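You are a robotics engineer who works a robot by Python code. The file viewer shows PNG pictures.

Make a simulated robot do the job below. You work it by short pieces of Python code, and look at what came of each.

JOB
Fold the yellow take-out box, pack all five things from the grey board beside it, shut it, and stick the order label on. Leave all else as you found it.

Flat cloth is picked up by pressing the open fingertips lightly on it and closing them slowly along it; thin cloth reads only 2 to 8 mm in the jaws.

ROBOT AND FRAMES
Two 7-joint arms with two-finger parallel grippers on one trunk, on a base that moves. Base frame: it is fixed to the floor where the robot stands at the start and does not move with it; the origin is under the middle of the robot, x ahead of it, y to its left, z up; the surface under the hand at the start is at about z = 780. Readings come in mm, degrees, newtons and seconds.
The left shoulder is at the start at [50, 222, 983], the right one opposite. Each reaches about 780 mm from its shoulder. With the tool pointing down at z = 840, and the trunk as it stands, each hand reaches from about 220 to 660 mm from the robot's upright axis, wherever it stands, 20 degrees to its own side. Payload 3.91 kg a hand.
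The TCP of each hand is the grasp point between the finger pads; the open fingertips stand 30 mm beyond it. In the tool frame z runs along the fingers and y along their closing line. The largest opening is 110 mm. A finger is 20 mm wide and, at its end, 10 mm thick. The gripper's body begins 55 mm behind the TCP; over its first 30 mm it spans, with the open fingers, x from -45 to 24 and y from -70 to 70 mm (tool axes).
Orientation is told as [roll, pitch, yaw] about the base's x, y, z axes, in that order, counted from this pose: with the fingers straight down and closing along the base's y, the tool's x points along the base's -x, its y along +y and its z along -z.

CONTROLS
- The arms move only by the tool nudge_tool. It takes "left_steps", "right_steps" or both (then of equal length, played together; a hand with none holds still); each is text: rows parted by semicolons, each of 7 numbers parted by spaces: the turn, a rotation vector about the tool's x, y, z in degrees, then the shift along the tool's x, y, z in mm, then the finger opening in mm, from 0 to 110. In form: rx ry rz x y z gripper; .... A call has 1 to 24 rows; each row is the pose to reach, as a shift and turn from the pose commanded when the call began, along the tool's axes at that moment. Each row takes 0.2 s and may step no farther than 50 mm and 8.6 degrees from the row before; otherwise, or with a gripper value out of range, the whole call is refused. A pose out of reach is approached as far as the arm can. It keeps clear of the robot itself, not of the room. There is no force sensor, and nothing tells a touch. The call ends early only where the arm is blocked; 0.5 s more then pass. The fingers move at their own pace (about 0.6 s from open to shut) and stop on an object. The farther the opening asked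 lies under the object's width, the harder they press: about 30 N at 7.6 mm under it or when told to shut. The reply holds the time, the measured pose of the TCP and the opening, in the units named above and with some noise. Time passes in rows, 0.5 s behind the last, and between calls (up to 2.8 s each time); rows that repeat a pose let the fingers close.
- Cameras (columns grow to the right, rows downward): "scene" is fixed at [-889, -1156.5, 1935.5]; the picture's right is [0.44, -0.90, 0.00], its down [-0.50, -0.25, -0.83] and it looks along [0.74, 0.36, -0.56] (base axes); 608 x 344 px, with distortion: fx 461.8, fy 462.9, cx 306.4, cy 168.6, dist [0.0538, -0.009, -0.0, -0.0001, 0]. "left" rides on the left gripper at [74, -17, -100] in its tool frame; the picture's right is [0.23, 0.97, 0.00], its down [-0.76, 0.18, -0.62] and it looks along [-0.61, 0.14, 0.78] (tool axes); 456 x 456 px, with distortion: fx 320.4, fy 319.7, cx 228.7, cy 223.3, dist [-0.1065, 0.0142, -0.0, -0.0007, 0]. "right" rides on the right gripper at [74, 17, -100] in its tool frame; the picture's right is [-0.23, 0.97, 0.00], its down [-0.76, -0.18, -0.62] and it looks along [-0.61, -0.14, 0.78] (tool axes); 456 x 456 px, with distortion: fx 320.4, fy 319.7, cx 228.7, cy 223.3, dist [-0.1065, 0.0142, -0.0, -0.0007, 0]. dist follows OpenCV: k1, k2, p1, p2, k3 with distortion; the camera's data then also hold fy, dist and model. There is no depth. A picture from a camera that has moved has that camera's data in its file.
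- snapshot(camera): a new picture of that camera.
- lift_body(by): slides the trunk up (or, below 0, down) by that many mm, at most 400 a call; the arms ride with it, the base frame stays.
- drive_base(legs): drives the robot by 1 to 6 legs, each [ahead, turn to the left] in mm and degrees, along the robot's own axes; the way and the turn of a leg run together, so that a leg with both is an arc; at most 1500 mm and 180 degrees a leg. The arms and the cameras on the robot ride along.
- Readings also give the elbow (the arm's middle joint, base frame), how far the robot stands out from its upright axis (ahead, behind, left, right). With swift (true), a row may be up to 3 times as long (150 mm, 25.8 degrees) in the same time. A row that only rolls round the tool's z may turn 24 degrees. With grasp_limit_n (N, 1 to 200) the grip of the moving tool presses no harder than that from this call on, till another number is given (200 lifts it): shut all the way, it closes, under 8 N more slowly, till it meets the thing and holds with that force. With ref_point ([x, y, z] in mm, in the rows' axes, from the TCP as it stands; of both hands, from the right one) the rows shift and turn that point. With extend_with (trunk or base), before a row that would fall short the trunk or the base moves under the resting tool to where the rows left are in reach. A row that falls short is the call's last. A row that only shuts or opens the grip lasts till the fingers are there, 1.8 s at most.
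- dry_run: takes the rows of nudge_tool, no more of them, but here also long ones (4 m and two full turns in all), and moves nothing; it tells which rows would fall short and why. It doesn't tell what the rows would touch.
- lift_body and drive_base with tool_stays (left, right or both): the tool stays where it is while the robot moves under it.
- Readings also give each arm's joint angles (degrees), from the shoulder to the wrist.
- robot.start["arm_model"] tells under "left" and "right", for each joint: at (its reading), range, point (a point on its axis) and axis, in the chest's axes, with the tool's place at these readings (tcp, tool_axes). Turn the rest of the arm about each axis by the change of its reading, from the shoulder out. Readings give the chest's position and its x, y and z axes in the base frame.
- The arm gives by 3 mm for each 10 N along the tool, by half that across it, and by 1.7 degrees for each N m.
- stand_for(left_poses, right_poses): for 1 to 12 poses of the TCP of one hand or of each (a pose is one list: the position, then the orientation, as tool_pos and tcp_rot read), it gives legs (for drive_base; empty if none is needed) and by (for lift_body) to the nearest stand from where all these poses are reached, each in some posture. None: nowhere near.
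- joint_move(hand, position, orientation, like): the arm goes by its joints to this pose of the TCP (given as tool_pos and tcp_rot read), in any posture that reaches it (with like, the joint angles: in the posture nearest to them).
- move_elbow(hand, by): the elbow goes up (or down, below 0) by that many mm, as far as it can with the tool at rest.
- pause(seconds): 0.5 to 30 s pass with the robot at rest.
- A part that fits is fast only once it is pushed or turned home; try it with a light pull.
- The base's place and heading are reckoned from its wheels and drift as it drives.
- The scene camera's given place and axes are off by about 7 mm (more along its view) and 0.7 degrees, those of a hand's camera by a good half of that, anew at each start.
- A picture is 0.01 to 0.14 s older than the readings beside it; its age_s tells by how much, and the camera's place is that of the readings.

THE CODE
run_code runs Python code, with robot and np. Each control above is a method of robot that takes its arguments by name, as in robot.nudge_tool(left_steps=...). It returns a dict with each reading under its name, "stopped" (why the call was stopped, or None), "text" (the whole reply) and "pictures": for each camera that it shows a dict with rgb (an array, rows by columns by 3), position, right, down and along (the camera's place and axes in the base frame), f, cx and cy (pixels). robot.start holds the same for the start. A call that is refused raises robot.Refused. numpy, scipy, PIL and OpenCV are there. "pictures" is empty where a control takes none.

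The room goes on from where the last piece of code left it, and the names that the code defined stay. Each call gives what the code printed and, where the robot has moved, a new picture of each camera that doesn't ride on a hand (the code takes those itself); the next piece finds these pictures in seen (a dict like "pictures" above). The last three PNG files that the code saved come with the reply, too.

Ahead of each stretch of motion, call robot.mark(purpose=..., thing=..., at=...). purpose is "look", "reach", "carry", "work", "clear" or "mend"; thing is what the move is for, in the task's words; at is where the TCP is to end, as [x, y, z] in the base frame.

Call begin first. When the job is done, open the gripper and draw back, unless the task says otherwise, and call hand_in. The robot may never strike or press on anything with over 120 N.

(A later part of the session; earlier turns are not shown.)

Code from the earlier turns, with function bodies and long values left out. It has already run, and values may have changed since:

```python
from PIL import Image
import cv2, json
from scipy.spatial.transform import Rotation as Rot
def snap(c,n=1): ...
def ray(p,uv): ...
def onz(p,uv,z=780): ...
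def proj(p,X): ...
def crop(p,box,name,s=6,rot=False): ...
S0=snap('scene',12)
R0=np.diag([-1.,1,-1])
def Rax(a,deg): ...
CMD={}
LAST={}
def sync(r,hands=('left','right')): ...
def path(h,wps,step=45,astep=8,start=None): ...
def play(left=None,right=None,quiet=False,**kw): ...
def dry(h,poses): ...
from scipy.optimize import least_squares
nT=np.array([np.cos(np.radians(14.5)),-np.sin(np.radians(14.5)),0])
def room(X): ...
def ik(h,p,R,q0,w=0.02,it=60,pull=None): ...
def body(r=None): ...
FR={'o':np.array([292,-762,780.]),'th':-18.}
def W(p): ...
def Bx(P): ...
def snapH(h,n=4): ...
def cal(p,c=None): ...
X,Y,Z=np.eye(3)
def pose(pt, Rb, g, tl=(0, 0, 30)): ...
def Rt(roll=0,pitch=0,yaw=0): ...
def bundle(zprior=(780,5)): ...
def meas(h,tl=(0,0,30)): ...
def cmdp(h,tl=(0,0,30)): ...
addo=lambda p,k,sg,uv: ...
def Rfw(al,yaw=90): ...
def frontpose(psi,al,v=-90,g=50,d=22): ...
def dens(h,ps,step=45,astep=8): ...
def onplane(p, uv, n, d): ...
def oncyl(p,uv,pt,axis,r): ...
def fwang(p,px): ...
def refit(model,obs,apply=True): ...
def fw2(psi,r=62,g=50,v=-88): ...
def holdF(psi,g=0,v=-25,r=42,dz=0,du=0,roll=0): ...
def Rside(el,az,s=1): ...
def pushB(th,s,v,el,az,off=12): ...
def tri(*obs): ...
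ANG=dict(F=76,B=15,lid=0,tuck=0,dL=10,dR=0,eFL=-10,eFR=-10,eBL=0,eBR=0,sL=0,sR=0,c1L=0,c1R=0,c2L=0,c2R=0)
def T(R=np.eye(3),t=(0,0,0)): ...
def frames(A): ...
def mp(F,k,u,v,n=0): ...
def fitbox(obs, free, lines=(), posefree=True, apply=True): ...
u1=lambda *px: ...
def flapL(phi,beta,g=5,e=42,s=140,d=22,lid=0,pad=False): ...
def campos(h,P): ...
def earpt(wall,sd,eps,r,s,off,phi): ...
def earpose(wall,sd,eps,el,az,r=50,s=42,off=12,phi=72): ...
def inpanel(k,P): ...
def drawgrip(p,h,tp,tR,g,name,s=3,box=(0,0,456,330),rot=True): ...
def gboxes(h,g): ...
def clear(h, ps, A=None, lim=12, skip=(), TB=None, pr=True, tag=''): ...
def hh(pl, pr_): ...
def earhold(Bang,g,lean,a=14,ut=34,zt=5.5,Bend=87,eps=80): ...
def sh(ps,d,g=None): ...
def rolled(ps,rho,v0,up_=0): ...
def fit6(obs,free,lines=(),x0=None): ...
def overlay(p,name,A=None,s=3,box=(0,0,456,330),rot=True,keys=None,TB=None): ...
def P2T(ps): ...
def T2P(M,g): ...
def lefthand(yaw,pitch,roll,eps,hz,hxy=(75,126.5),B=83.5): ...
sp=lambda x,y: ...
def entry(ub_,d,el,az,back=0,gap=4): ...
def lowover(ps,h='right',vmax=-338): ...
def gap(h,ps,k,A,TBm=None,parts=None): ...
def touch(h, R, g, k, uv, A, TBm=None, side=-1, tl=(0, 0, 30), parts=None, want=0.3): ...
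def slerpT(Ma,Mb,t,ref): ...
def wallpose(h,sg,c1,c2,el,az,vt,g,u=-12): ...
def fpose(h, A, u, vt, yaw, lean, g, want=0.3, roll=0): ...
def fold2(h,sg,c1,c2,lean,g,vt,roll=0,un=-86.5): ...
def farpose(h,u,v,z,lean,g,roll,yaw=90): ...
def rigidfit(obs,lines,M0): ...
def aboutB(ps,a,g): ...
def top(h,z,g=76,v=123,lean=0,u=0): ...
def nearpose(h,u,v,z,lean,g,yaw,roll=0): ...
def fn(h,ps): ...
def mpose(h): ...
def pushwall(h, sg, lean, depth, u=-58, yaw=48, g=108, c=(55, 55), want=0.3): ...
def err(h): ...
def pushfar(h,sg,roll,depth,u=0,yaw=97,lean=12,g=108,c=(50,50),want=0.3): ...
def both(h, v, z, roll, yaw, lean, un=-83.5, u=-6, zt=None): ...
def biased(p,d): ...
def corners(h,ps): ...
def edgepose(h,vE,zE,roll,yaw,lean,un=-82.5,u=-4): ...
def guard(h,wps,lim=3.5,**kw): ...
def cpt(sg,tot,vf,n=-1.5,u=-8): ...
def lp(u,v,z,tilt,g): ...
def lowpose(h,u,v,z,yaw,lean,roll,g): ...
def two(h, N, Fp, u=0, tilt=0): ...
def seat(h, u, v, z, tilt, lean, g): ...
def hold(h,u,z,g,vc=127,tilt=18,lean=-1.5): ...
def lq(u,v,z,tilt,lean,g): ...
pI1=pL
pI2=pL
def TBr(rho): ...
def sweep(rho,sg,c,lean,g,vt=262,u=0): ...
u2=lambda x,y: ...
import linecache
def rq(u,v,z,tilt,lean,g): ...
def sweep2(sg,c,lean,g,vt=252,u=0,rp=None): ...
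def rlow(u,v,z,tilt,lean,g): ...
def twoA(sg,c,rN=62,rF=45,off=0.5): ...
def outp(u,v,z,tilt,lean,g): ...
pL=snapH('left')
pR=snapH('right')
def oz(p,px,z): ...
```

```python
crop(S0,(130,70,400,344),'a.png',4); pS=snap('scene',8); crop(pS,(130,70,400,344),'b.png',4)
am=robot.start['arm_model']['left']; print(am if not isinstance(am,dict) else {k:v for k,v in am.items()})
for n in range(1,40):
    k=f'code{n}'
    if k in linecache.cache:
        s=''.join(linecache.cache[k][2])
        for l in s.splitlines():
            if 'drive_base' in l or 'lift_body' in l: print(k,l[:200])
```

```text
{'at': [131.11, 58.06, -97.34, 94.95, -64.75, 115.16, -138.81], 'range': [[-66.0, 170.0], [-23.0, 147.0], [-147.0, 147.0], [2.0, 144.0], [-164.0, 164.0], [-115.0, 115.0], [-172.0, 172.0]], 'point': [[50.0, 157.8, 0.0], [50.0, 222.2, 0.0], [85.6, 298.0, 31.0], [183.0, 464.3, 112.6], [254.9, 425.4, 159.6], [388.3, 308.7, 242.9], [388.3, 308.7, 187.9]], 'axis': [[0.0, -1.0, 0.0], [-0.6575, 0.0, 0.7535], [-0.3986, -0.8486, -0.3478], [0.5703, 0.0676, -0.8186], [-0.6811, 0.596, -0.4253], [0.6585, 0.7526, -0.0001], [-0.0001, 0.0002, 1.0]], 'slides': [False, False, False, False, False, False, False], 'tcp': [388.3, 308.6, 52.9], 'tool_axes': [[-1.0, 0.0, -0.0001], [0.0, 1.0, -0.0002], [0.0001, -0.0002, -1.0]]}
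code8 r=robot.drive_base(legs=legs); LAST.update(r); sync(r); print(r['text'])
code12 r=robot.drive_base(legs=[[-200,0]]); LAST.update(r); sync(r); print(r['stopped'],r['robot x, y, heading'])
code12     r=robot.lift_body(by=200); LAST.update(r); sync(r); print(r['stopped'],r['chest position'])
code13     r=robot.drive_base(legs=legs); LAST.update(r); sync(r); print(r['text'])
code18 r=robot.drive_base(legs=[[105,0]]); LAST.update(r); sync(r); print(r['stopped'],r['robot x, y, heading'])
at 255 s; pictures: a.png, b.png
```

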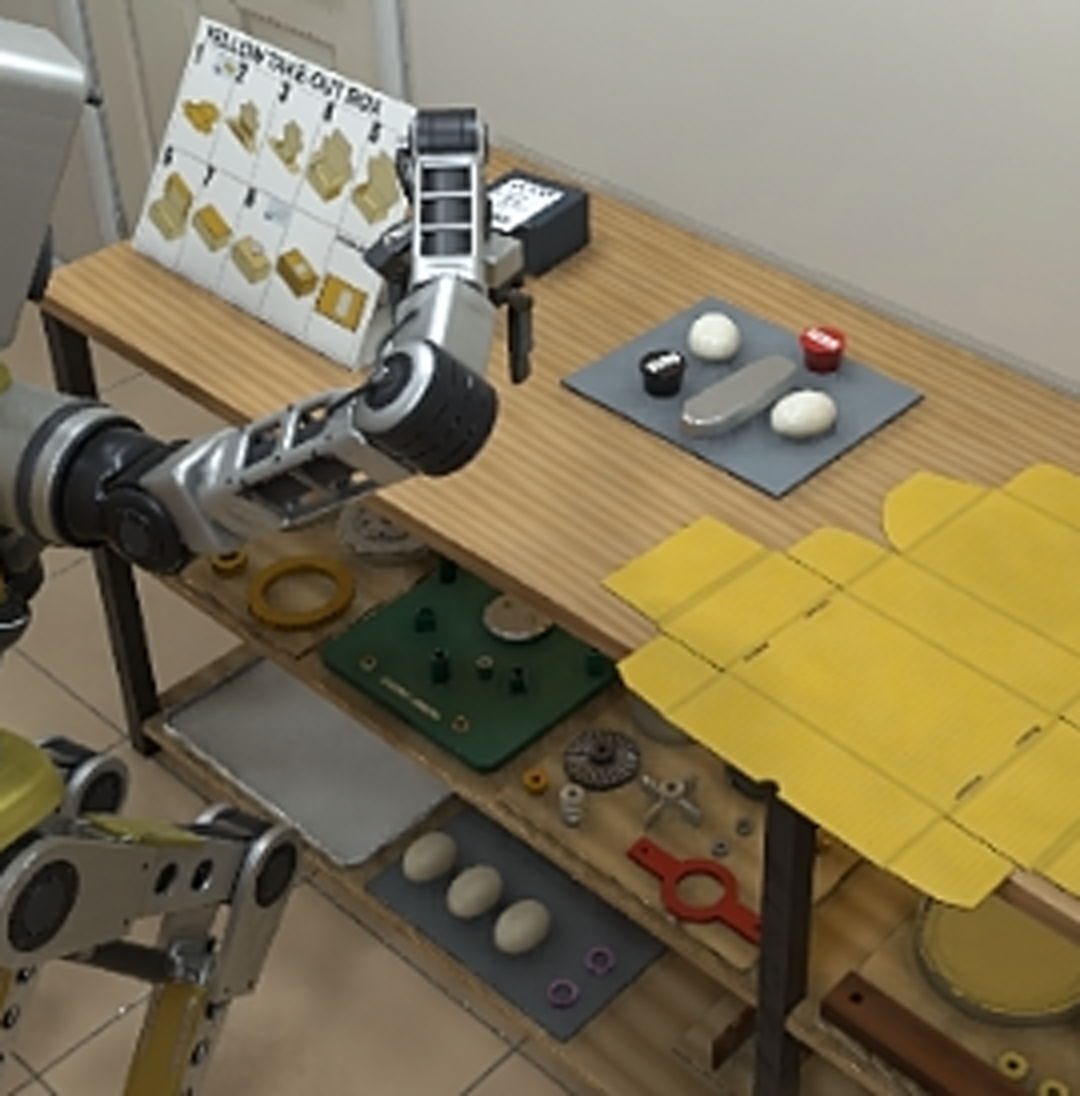

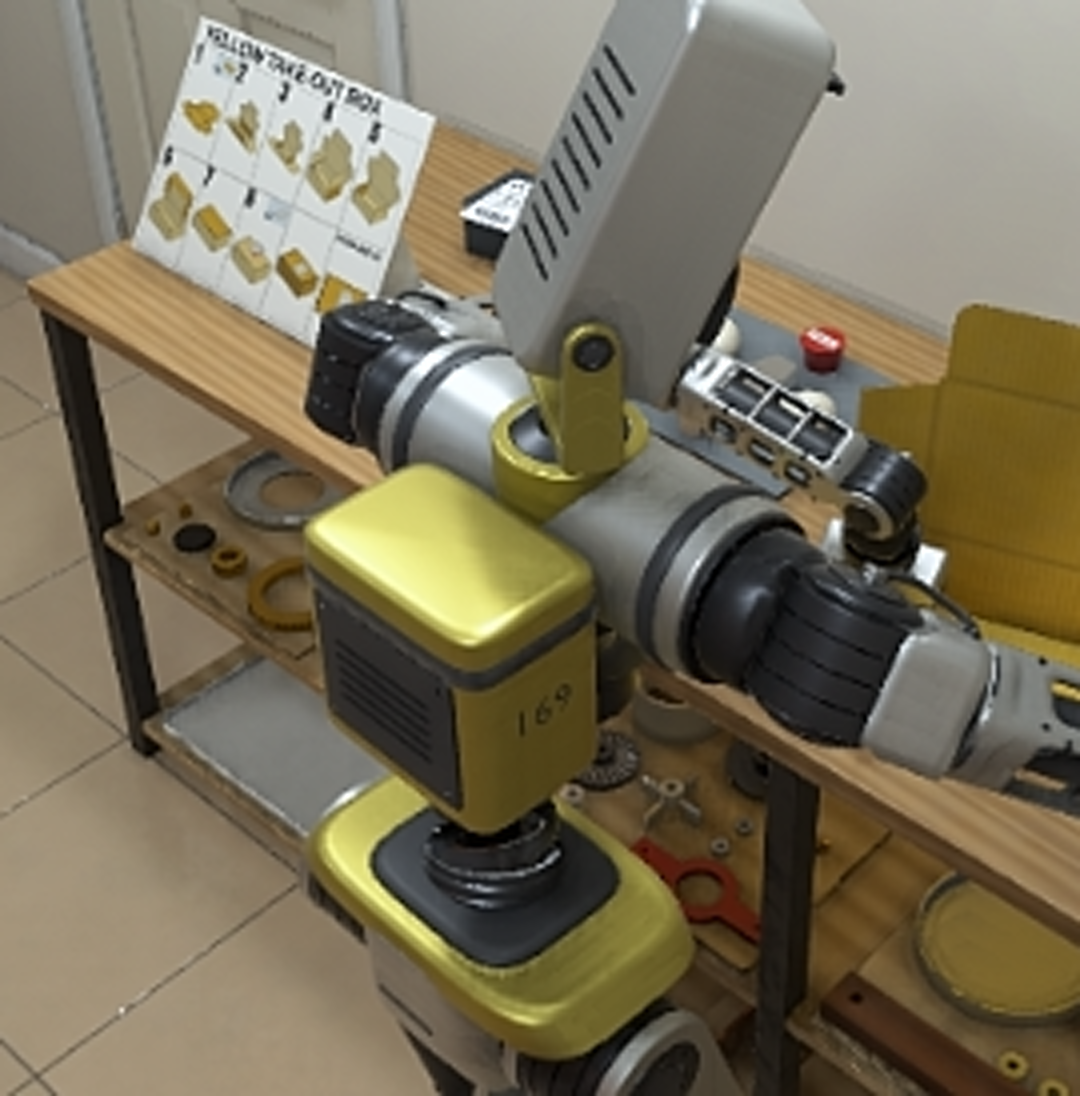

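```python
def onplane(p,px,n,d):
    r=ray(p,px)[0]; o=np.asarray(p['position'],float); n=np.asarray(n,float); return o+r*((d-o@n)/(r@n))
c4=lambda x,y:(130+x/4,70+y/4)
for nm,px in (('knee front',(299,865)),('knee axis',(275,872)),('hip',(38,897))):
    print(nm,[onplane(S0,c4(*px),(0,1,0),y).round() for y in (-120,-170)])
print('left knee',[onplane(S0,c4(128,785),(0,1,0),y).round() for y in (120,170)])
for nm,px in (('mid shelf',(800,1020)),('mid shelf L',(110,540)),('low shelf',(150,740)),('leg foot',(145,755)),('table edge',(800,790))):
    print(nm,[room(onplane(S0,c4(*px),nT,a))[0] for a in (368,390,410)])
crop(S0,(60,200,330,344),'a.png',4); crop(pS,(200,220,400,344),'b.png',5)
def reach(h,ps,base,zc,q0=None):
    c=np.r_[base[:2],zc]; B=Rax(Z,base[2]); return ik(h,B.T@(ps[0]-c),B.T@ps[1],LAST[h+'_joint angles'] if q0 is None else q0,it=80,pull=[25,35,-20,70,0,-40,0])
IT={'foil':(652,-474),'eggA':(643,-545),'black':(636,-384),'eggB':(742,-392),'red':(757,-520)}
for base,zc in (((-73,-638,-17),1183),((-73,-638,-17),1060),((-73,-638,-47),1183),((-100,-622,-60),1183),((-100,-622,-60),1110)):
    sh_=np.array(base[:2])+Rax(Z,base[2])[:2,:2]@[50,222]; out=[]
    for k,xy in IT.items():
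        d=np.array(xy)-sh_; az=np.degrees(np.arctan2(d[1],d[0]))
        for t in range(0,65,5):
            w=np.array([np.linalg.norm(d)-190*np.sin(np.radians(t)),812+190*np.cos(np.radians(t))-zc])
            if np.linalg.norm(w)<572: break
        out.append(f'{k} {t} az{az:.0f}')
    print(base,zc,out)
```

```text
knee front [array([ 196., -120.,  337.]), array([ 143., -170.,  415.])]
knee axis [array([ 158., -120.,  365.]), array([ 107., -170.,  440.])]
hip [array([-131., -120.,  627.]), array([-168., -170.,  690.])]
left knee [array([197., 120., 354.]), array([240., 170., 292.])]
mid shelf [array([ 368., -659.,  423.]), array([ 390., -643.,  388.]), array([ 410., -629.,  356.])]
mid shelf L [array([368., 482., 426.]), array([390., 524., 391.]), array([410., 563., 358.])]
low shelf [array([368., 496.,  59.]), array([390., 539.,  15.]), array([410., 579., -25.])]
leg foot [array([368., 521.,  14.]), array([390., 564., -31.]), array([410., 604., -72.])]
table edge [array([ 368., -649.,  728.]), array([ 390., -632.,  700.]), array([ 410., -618.,  674.])]
(-73, -638, -17) 1183 ['foil 25 az-3', 'eggA 25 az-10', 'black 20 az5', 'eggB 60 az4', 'red 60 az-6']
(-73, -638, -17) 1060 ['foil 15 az-3', 'eggA 15 az-10', 'black 10 az5', 'eggB 55 az4', 'red 60 az-6']
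(-73, -638, -47) 1183 ['foil 0 az5', 'eggA 0 az-2', 'black 0 az15', 'eggB 35 az12', 'red 35 az0']
(-100, -622, -60) 1183 ['foil 0 az9', 'eggA 0 az1', 'black 5 az18', 'eggB 40 az15', 'red 40 az3']
(-100, -622, -60) 1110 ['foil 0 az9', 'eggA 0 az1', 'black 0 az18', 'eggB 30 az15', 'red 30 az3']
at 255 s; pictures: a.png, b.png
```

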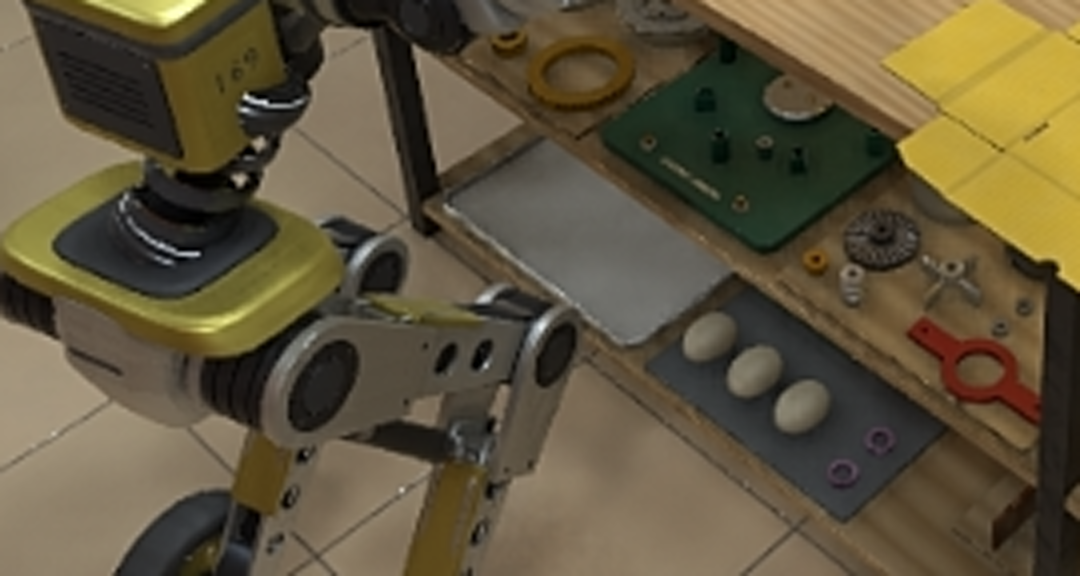

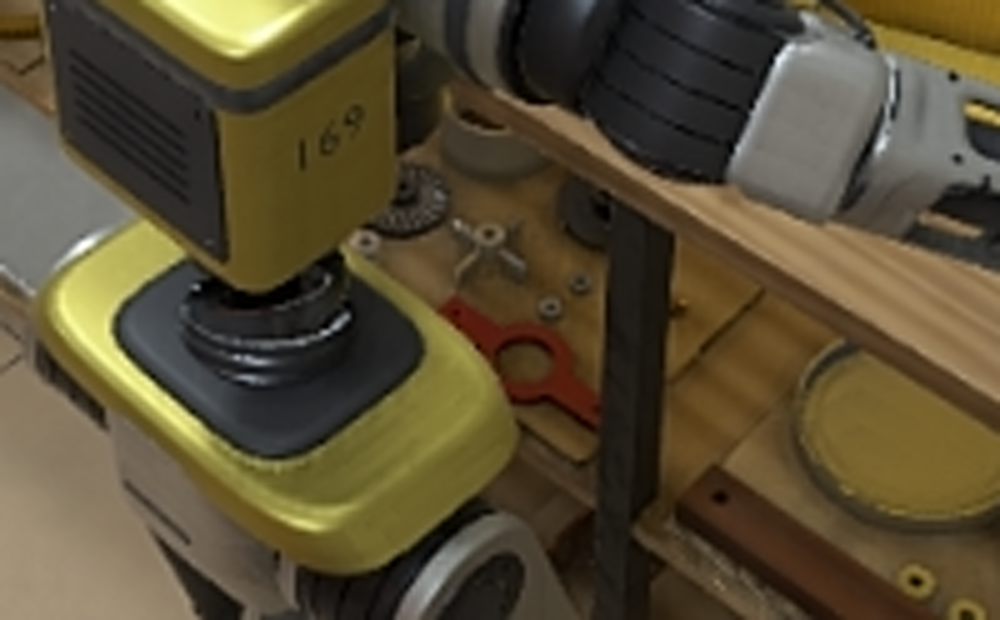

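```python
def chestp(P): c,B=body(); return (B.T@(np.array(P,float)-c)).round()
print(chestp(LAST['right_elbow']),chestp(LAST['right_tool_pos']))
m=mpose('left'); g0=[m[0]+[0,0,5],CMD['left'][1],5]
piv=W([0,124,0]); dth=-17-FR['th']; dsh=Rax(Z,-17)@[-22,0,0]
def moved(ps,f): Q=Rax(Z,dth*f); return [piv+Q@(ps[0]-piv)+dsh*f,Q@ps[1],ps[2]]
Lp=[sh([g0[0],g0[1],10],(0,0,0)),g0,g0]+[moved(sh(g0,(0,0,1)),f) for f in (0.15,0.4,0.65,0.88,1)]
c,B=body(); Rt_=[np.r_[(c+B@[405,-205,0])[:2],965],B@Rax(Y,-18)@R0,0]
Rp=path('right',[Rt_],step=25); print(len(Rp)); dry('left',Lp); dry('right',Rp)
robot.mark(purpose='carry',thing='yellow take-out box: turn it square',at=list(Lp[-1][0].round()))
r=play(left=Lp,right=Rp,quiet=True); print(err('left').round(1),LAST['left_opening'],chestp(LAST['right_elbow']))
FR['o']=moved([FR['o'],np.eye(3),0],1)[0]; FR['th']+=dth
ANG.update(sL=90,c1L=90,c2L=92,eBL=90,eFL=90)
w=hold('left',13,22,34,vc=124)
r=play(left=[hold('left',14,16,20,vc=124),w],quiet=True); print(err('left').round(1),LAST['left_opening'])
pL=snapH('left'); crop(pL,(0,0,456,330),'l.png',3,True); pR=snapH('right'); overlay(pR,'o2.png',ANG,box=(0,0,456,456),s=2)
```

```text
[ 233. -436. -111.] [ 480. -203. -236.]
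4
every row is in reach
every row is in reach
[ 0.4 -0.6  0.8] 9.2 [ 210. -452.  -94.]
[-1.1  1.  -0.5] 34.5
at 258 s; pictures: scene, l.png, o2.png
```

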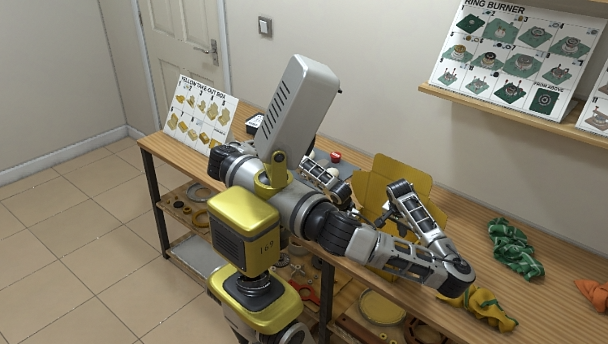

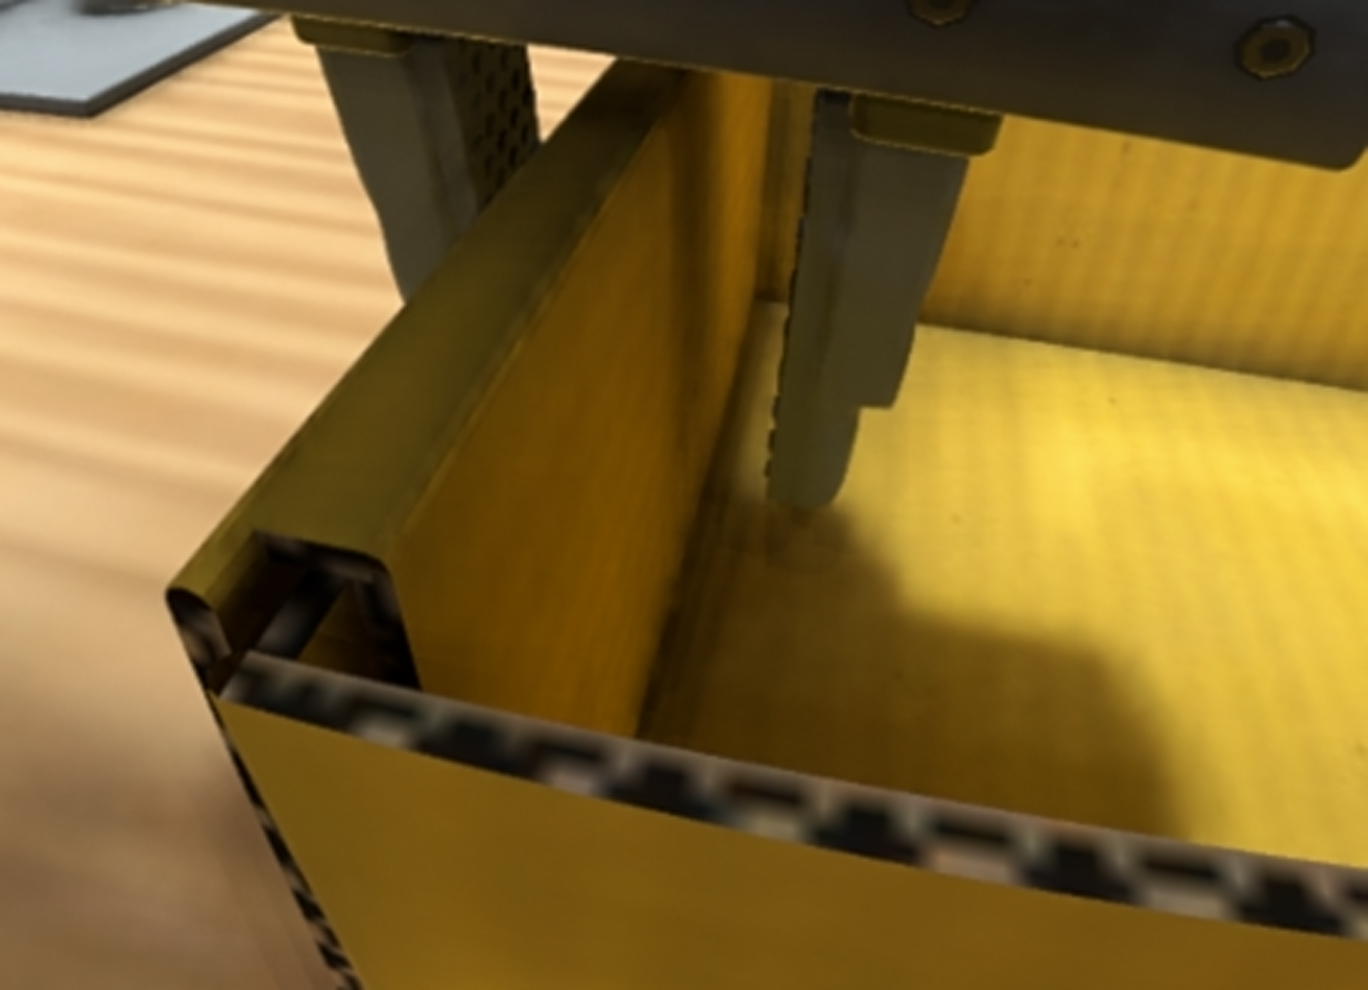

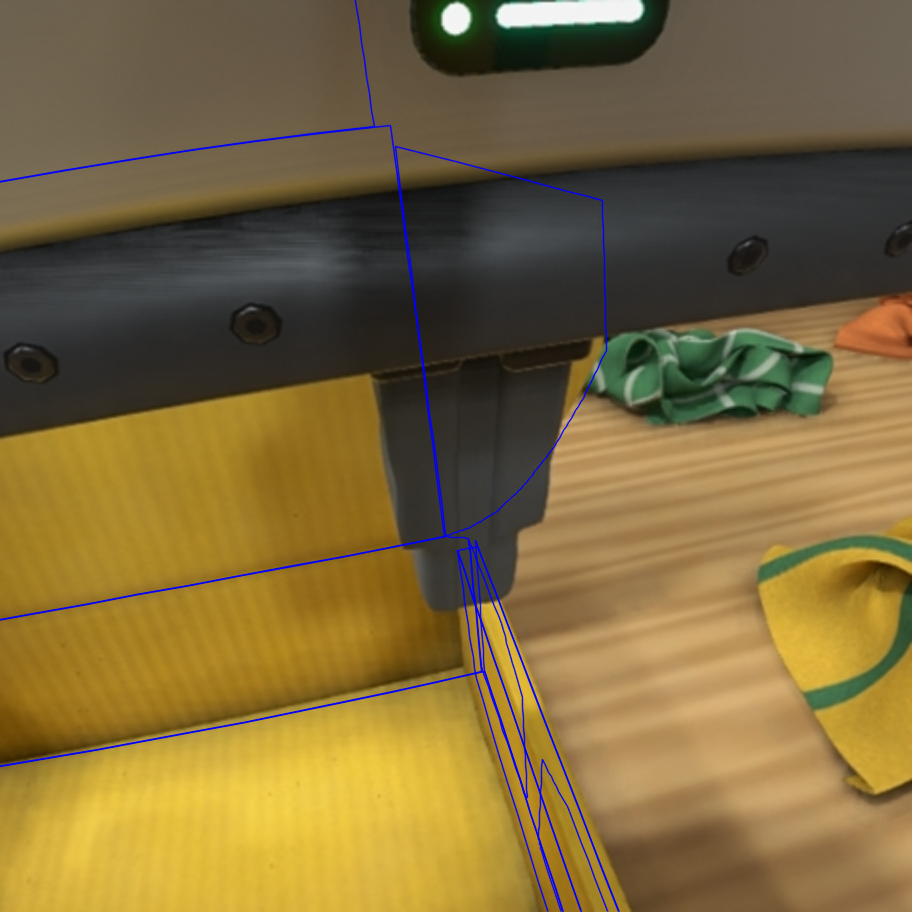

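```python
def gp(xy,z,az,tilt,g,lean=0): return [np.r_[xy[0],xy[1],z],Rax(Z,az)@Rax(X,-lean)@Rax(Y,-tilt)@R0,g]
HV=gp((580,-462),945,-14,10,90)
Lw=[hold('left',-8,104,50,vc=124),lq(5,255,135,14,0,75),HV]
Lp=path('left',Lw,step=48)
for w in Lp[:8]: clear('left',w,lim=14,tag=fn('left',w))
dry('left',Lp)
robot.mark(purpose='reach',thing='foil-wrapped thing on the grey board',at=list(HV[0]))
r=play(left=Lp,quiet=True); pI3=snapH('left'); crop(pI3,(0,0,456,330),'l.png',3,True)
r=robot.drive_base(legs=[[0,-36]],tool_stays='left'); LAST.update(r); sync(r); print(r['text'])
pI4=snapH('left'); crop(pI4,(0,0,456,330),'l2.png',3,True)
```

```text
far [ 3. 98. 62.] near [  3. 145.  64.] 
far [ -8.  94. 103.] near [ -8. 149. 105.] 
far [ -4. 134. 114.] near [ -4. 197. 115.] 
far [  1. 173. 124.] near [  1. 245. 125.] 
far [  5. 213. 135.] near [  5. 293. 135.] 
far [ 31. 245. 135.] near [ 30. 328. 135.] 
far [ 56. 278. 135.] near [ 55. 363. 135.] 
far [ 82. 311. 135.] near [ 80. 398. 135.] 
every row is in reach
time_s: 266.7
left_tool_pos: [580.3, -463.2, 944.7]
left_tcp_rot: [-0.3, -10.0, -14.3]
left_opening: 90.3
left_joint angles: [78.5, 111.9, -92.3, 95.0, 89.5, -67.2, 22.6]
left_elbow: [312.1, -305.9, 1197.7]
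right_tool_pos: [5.1, -1085.5, 964.6]
right_tcp_rot: [-0.1, -18.2, -52.9]
right_opening: 0.0
right_joint angles: [56.0, 54.1, -58.9, 127.3, 59.3, -95.6, 63.3]
right_elbow: [-306.6, -1084.7, 1083.0]
trunk travel left (down, up): [-421.0, 61.0]
robot x, y, heading: [-69.5, -642.8, -53.2]
stands out: [427.0, 293.0, 682.0, 521.0]
chest position: [-72.0, -642.4, 1178.9]
chest axes: [[0.5993, -0.8006, 0.0], [0.8006, 0.5993, 0.0], [0.0, 0.0, 1.0]]
at 267 s; pictures: scene, l.png, l2.png
```

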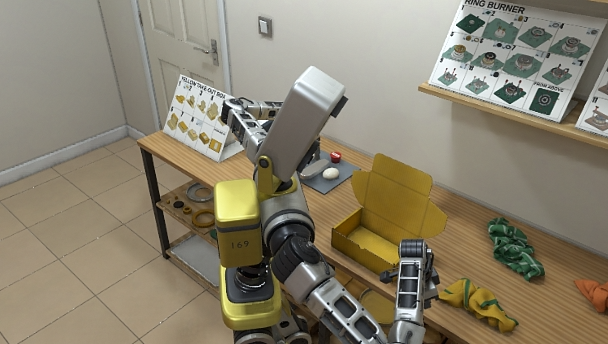

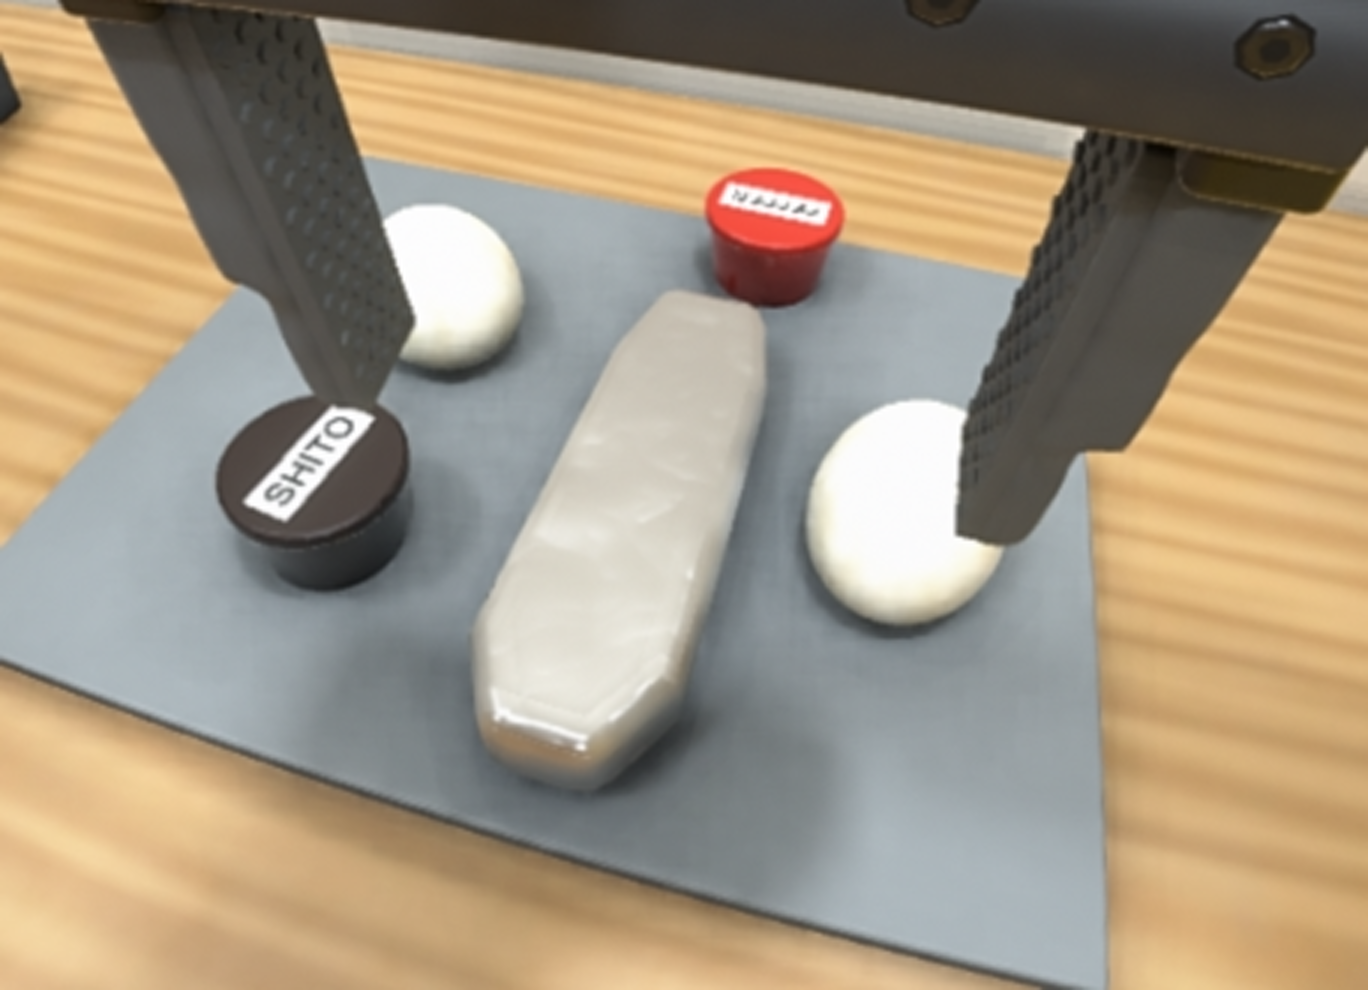

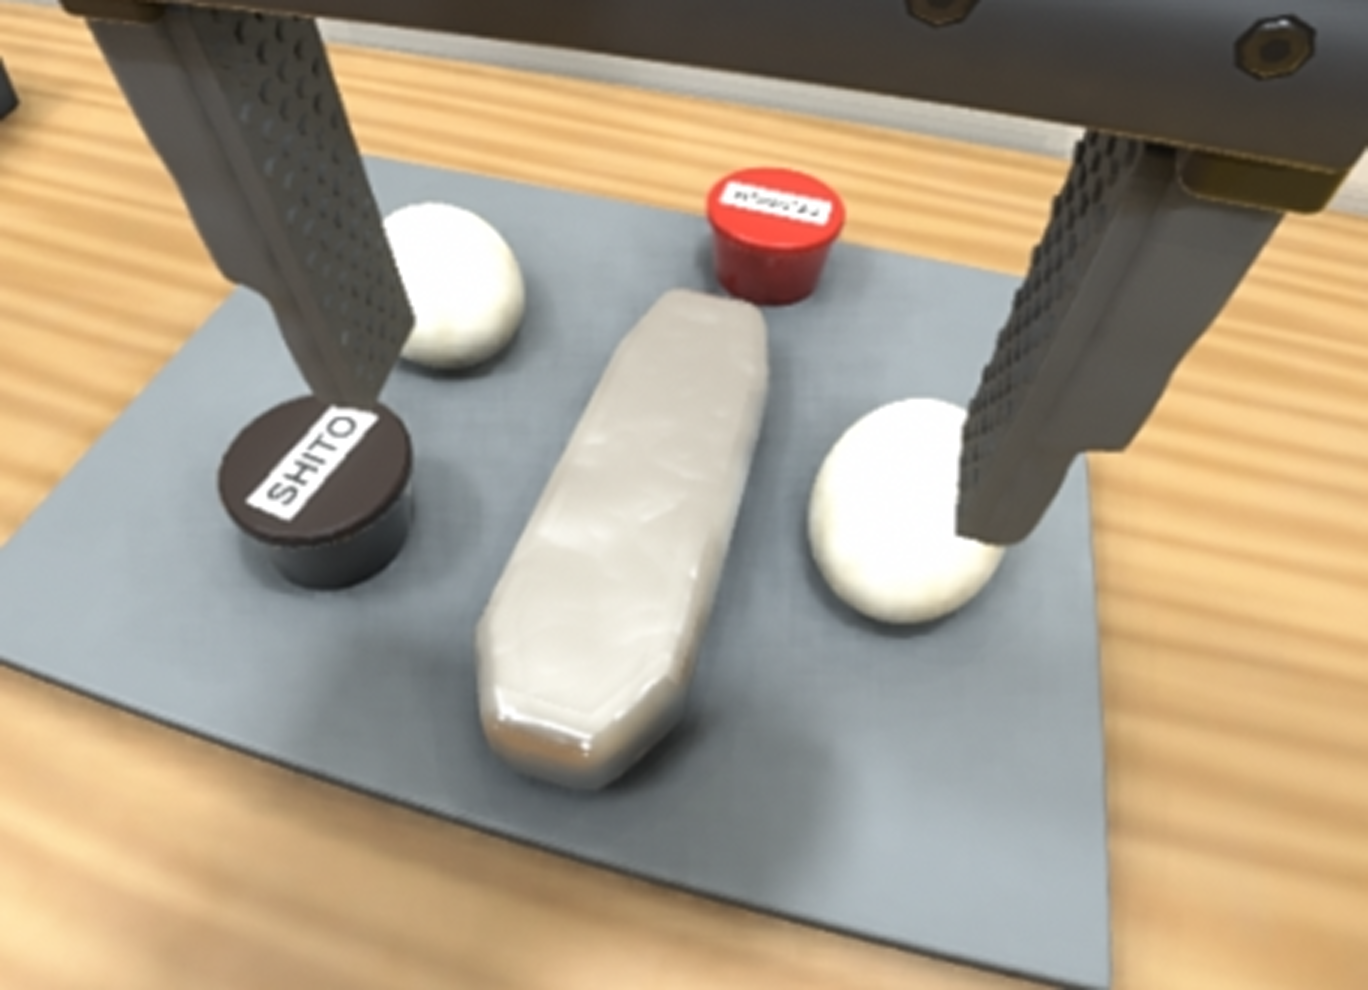

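```python
c6=lambda x,y: np.array([456-(x+.5)/6-.5,340-(y+.5)/6-.5])
C1,C2,C4=cal(pI1),cal(pI2),cal(pI4); ZB=786
def fitell(pts,x0):
    def res(x):
        c=np.r_[x[:2],ZB+x[4]]; M=np.diag(1/x[2:5])@Rax(Z,x[5]).T; o=[]
        for cam,px in pts:
            d=M@ray(cam,px)[0]; e=M@(np.array(cam['position'])-c); d/=np.linalg.norm(d); o.append((np.linalg.norm(e-(e@d)*d)-1)*25)
        return np.r_[o,(x[2:]-x0[2:])*0.01]
    s=least_squares(res,np.array(x0,float)); print(s.x.round(1),np.abs(s.fun).max().round(1)); return s.x
eA=fitell([(C4,u1(*p)) for p in [(809,515),(830,452),(870,413),(922,398),(965,405),(822,570),(860,610),(905,623),(950,610),(995,565)]]+[(C2,c6(*p)) for p in [(475,742),(520,668),(600,633),(700,637),(790,678),(845,735),(859,785),(820,860),(720,893),(600,868),(510,810)]]+[(C1,c6(*p)) for p in [(712,725),(760,657),(835,636),(940,664),(1010,727),(1023,772),(990,832),(910,853),(800,826)]],[643,-545,36,25,23,-14])
eB=fitell([(C4,u1(*p)) for p in [(387,222),(430,202),(480,218),(515,258),(525,300),(505,345),(450,368),(405,358)]]+[(C2,c6(*p)) for p in [(302,380),(335,320),(410,294),(490,322),(535,375),(541,415),(515,465),(330,440)]]+[(C1,c6(*p)) for p in [(505,415),(535,360),(595,341),(665,365),(705,410),(708,445),(680,492)]],[742,-392,36,25,23,20])
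def fitcup(top,bot,x0):
    def res(x):
        o=[]
        for pts,z,rr in ((top,ZB+x[2],x[3]),(bot,ZB,x[4])):
            for cam,px in pts: o.append(np.linalg.norm(np.array(onz(cam,px,z)).ravel()[:2]-x[:2])-rr)
        return o
    s=least_squares(res,np.array(x0,float)); print(s.x.round(1),np.abs(s.fun).max().round(1)); return s.x
cK=fitcup([(C4,u1(*p)) for p in [(219,478),(245,425),(300,396),(385,408),(412,455),(385,510),(320,540),(250,528)]]+[(C1,c6(*p)) for p in [(237,298),(280,280),(380,305),(450,365),(400,388),(290,345)]],[(C4,u1(*p)) for p in [(283,577),(325,589),(370,574),(400,545)]]+[(C1,c6(*p)) for p in [(222,425),(270,462)]],[636,-384,38,26,21])
cR=fitcup([(C4,u1(*p)) for p in [(706,207),(730,177),(770,168),(820,183),(845,215),(820,243),(780,248),(730,236)]]+[(C2,c6(*p)) for p in [(787,535),(815,519),(900,545),(978,610),(940,625),(850,595)]],[(C4,u1(*p)) for p in [(735,297),(770,304),(805,297)]]+[(C2,c6(*p)) for p in [(880,716),(910,705),(835,708)]],[757,-520,38,26,21])
for nm,a,b in (('near-left top',u1(497,703),c6(305,490)),('near-right top',u1(588,735),c6(360,540)),('right shoulder',u1(672,675),c6(470,575))):
    P=tri((pI4,a),(pI1,b)); print(nm,W(P[:3]).round(1),P[3])
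for z in (800,806,812):
    print(z,[np.array(onz(C4,u1(*p),z)).ravel()[:2].round().tolist() for p in [(477,630),(615,350),(690,700),(768,370),(540,778),(715,293)]])
```

```text
[ 652.3 -542.7   39.1   29.6   20.4  -27.3] 2.9
[ 746.5 -390.6   39.3   28.5   21.    24.7] 1.5
[ 653.4 -372.5   34.4   28.1   18.3] 7.6
[ 782.7 -510.8   33.2   27.3   19.1] 4.5
near-left top [ 589.5 -428.9  808.9] 1.0
near-right top [ 581.8 -451.1  810. ] 0.6
right shoulder [ 595.2 -469.8  811.8] 1.7
800 [[615.0, -421.0], [722.0, -454.0], [596.0, -476.0], [713.0, -505.0], [576.0, -440.0], [753.0, -489.0]]
806 [[611.0, -422.0], [715.0, -454.0], [593.0, -475.0], [707.0, -504.0], [574.0, -441.0], [746.0, -489.0]]
812 [[608.0, -423.0], [709.0, -454.0], [590.0, -475.0], [701.0, -503.0], [571.0, -441.0], [739.0, -488.0]]
at 267 s; pictures: none, as the robot has not moved
```

```python
src=''.join(linecache.cache[[k for k in linecache.cache if k.startswith('code') and 'def fitell' in ''.join(linecache.cache[k][2])][0]][2])
body_=src[src.index('eA=fitell'):src.index('for nm,a,b')]
def corr(c,dp,dy,dz):
    q=dict(c); Q=Rot.from_rotvec(np.radians(dp)*np.array(c['right'])+np.radians(dy)*np.array(c['down'])).as_matrix()
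    for k in ('right','down','along'): q[k]=Q@np.array(c[k])
    q['position']=np.array(c['position'])+[0,0,dz]; return q
C1o,C2o=cal(pI1),cal(pI2)
for nm,a,b in (('corner1',u1(1112,987),(pI1,c6(600,1020))),('corner2',u1(1112,987),(pI2,c6(255,1115)))):
    P=tri((pI4,a),b); print(nm,W(P[:3]).round(1),P[3])
for dz in (2,4,6):
    C1,C2=corr(C1o,0,0,dz),corr(C2o,0,0,dz); print('dz',dz); exec(body_)
```

```text
corner1 [ 529.9 -567.6  787.4] 1.6
corner2 [ 530.4 -568.7  786.4] 1.0
dz 2
[ 652.4 -542.3   38.7   28.8   21.5  -30.1] 1.9
[ 745.3 -391.4   37.6   28.2   22.4   24.9] 1.2
[ 652.6 -373.2   36.6   27.9   17.3] 8.8
[ 782.7 -510.    34.7   27.3   18.8] 8.2
dz 4
[ 652.4 -542.    38.3   28.1   22.7  -31.7] 1.7
[ 744.1 -392.1   35.9   28.    23.8   24.9] 2.0
[ 650.  -374.6   39.4   27.6   16.6] 9.8
[ 782.6 -509.1   36.3   27.4   19.1] 12.5
dz 6
[ 652.3 -541.7   38.    27.6   23.8  -32.6] 3.2
[ 742.8 -392.9   34.2   27.7   25.1   24.7] 3.3
[ 649.5 -374.2   41.3   27.5   17.8] 12.6
[ 779.3 -510.1   39.2   27.2   19.6] 19.5
at 267 s; pictures: none, as the robot has not moved
```

```python
def fitcup(top,bot,x0):
    th=np.radians(np.arange(0,360,2.))
    def res(x):
        o=[]
        for pts,z,rr in ((top,ZB+x[2],x[3]),(bot,ZB,x[4])):
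            Cc=np.c_[x[0]+rr*np.cos(th),x[1]+rr*np.sin(th),np.full(len(th),z)]
            for cam,px in pts:
                d=ray(cam,px)[0]; d=d/np.linalg.norm(d); e=Cc-cam['position']; o.append(np.linalg.norm(e-np.outer(e@d,d),axis=1).min())
        return o
    s=least_squares(res,np.array(x0,float)+[12,8,0,0,0],diff_step=1e-4); print(s.x.round(1),np.abs(s.fun).max().round(1)); return s.x
C1,C2=corr(C1o,0,0,2),corr(C2o,0,0,2); exec(body_)
def show(p,name,curves,s=3,box=(0,0,456,330)):
    c=cal(p) if 'hand' in p else p
    a=cv2.resize(np.clip(p['rgb'],0,255).astype(np.uint8)[box[1]:box[3],box[0]:box[2]],None,fx=s,fy=s,interpolation=cv2.INTER_CUBIC)
    for P in curves:
        q=((proj(c,np.array(P,float))-box[:2]+.5)*s).astype(np.int32); cv2.polylines(a,[q],True,(0,0,255),1,cv2.LINE_AA)
    Image.fromarray(np.ascontiguousarray(a[::-1,::-1] if 'hand' in p else a)).save(name)
tt=np.radians(np.arange(0,360,10))
circ=lambda x,y,z,a,b=None,az=0: np.c_[a*np.cos(tt),(b or a)*np.sin(tt),0*tt]@Rax(Z,az).T+[x,y,z]
FO=dict(c=np.array([659,-464.5]),az=-15.5,L=178,Wd=54,H=28)
def foilc(z,k=1):
    L,w=FO['L']/2,FO['Wd']/2; P=np.array([(-L,-14),(-L,14),(-L+30,w),(L-30,w),(L,14),(L,-14),(L-30,-w),(-L+30,-w)],float)
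    return np.c_[P,np.zeros(8)]@Rax(Z,FO['az']).T+np.r_[FO['c'],z]
cv_=[circ(*e[:2],ZB+e[4],e[2],e[3],e[5]) for e in (eA,eB)]+[circ(*c[:2],ZB+c[2],c[3]) for c in (cK,cR)]+[circ(*c[:2],ZB,c[4]) for c in (cK,cR)]+[foilc(ZB+5),foilc(ZB+24)]
show(pI4,'a.png',cv_); show(pI2,'b.png',cv_,6,(250,150,456,340)); show(pI1,'c.png',cv_,6,(250,150,456,340))
```

```text
[ 652.4 -542.3   38.7   28.8   21.5  -30.1] 1.9
[ 745.3 -391.4   37.6   28.2   22.4   24.9] 1.2
[ 652.6 -373.2   36.6   27.9   17.3] 8.8
[ 782.7 -510.    34.7   27.3   18.8] 8.2
at 267 s; pictures: a.png, b.png, c.png
```

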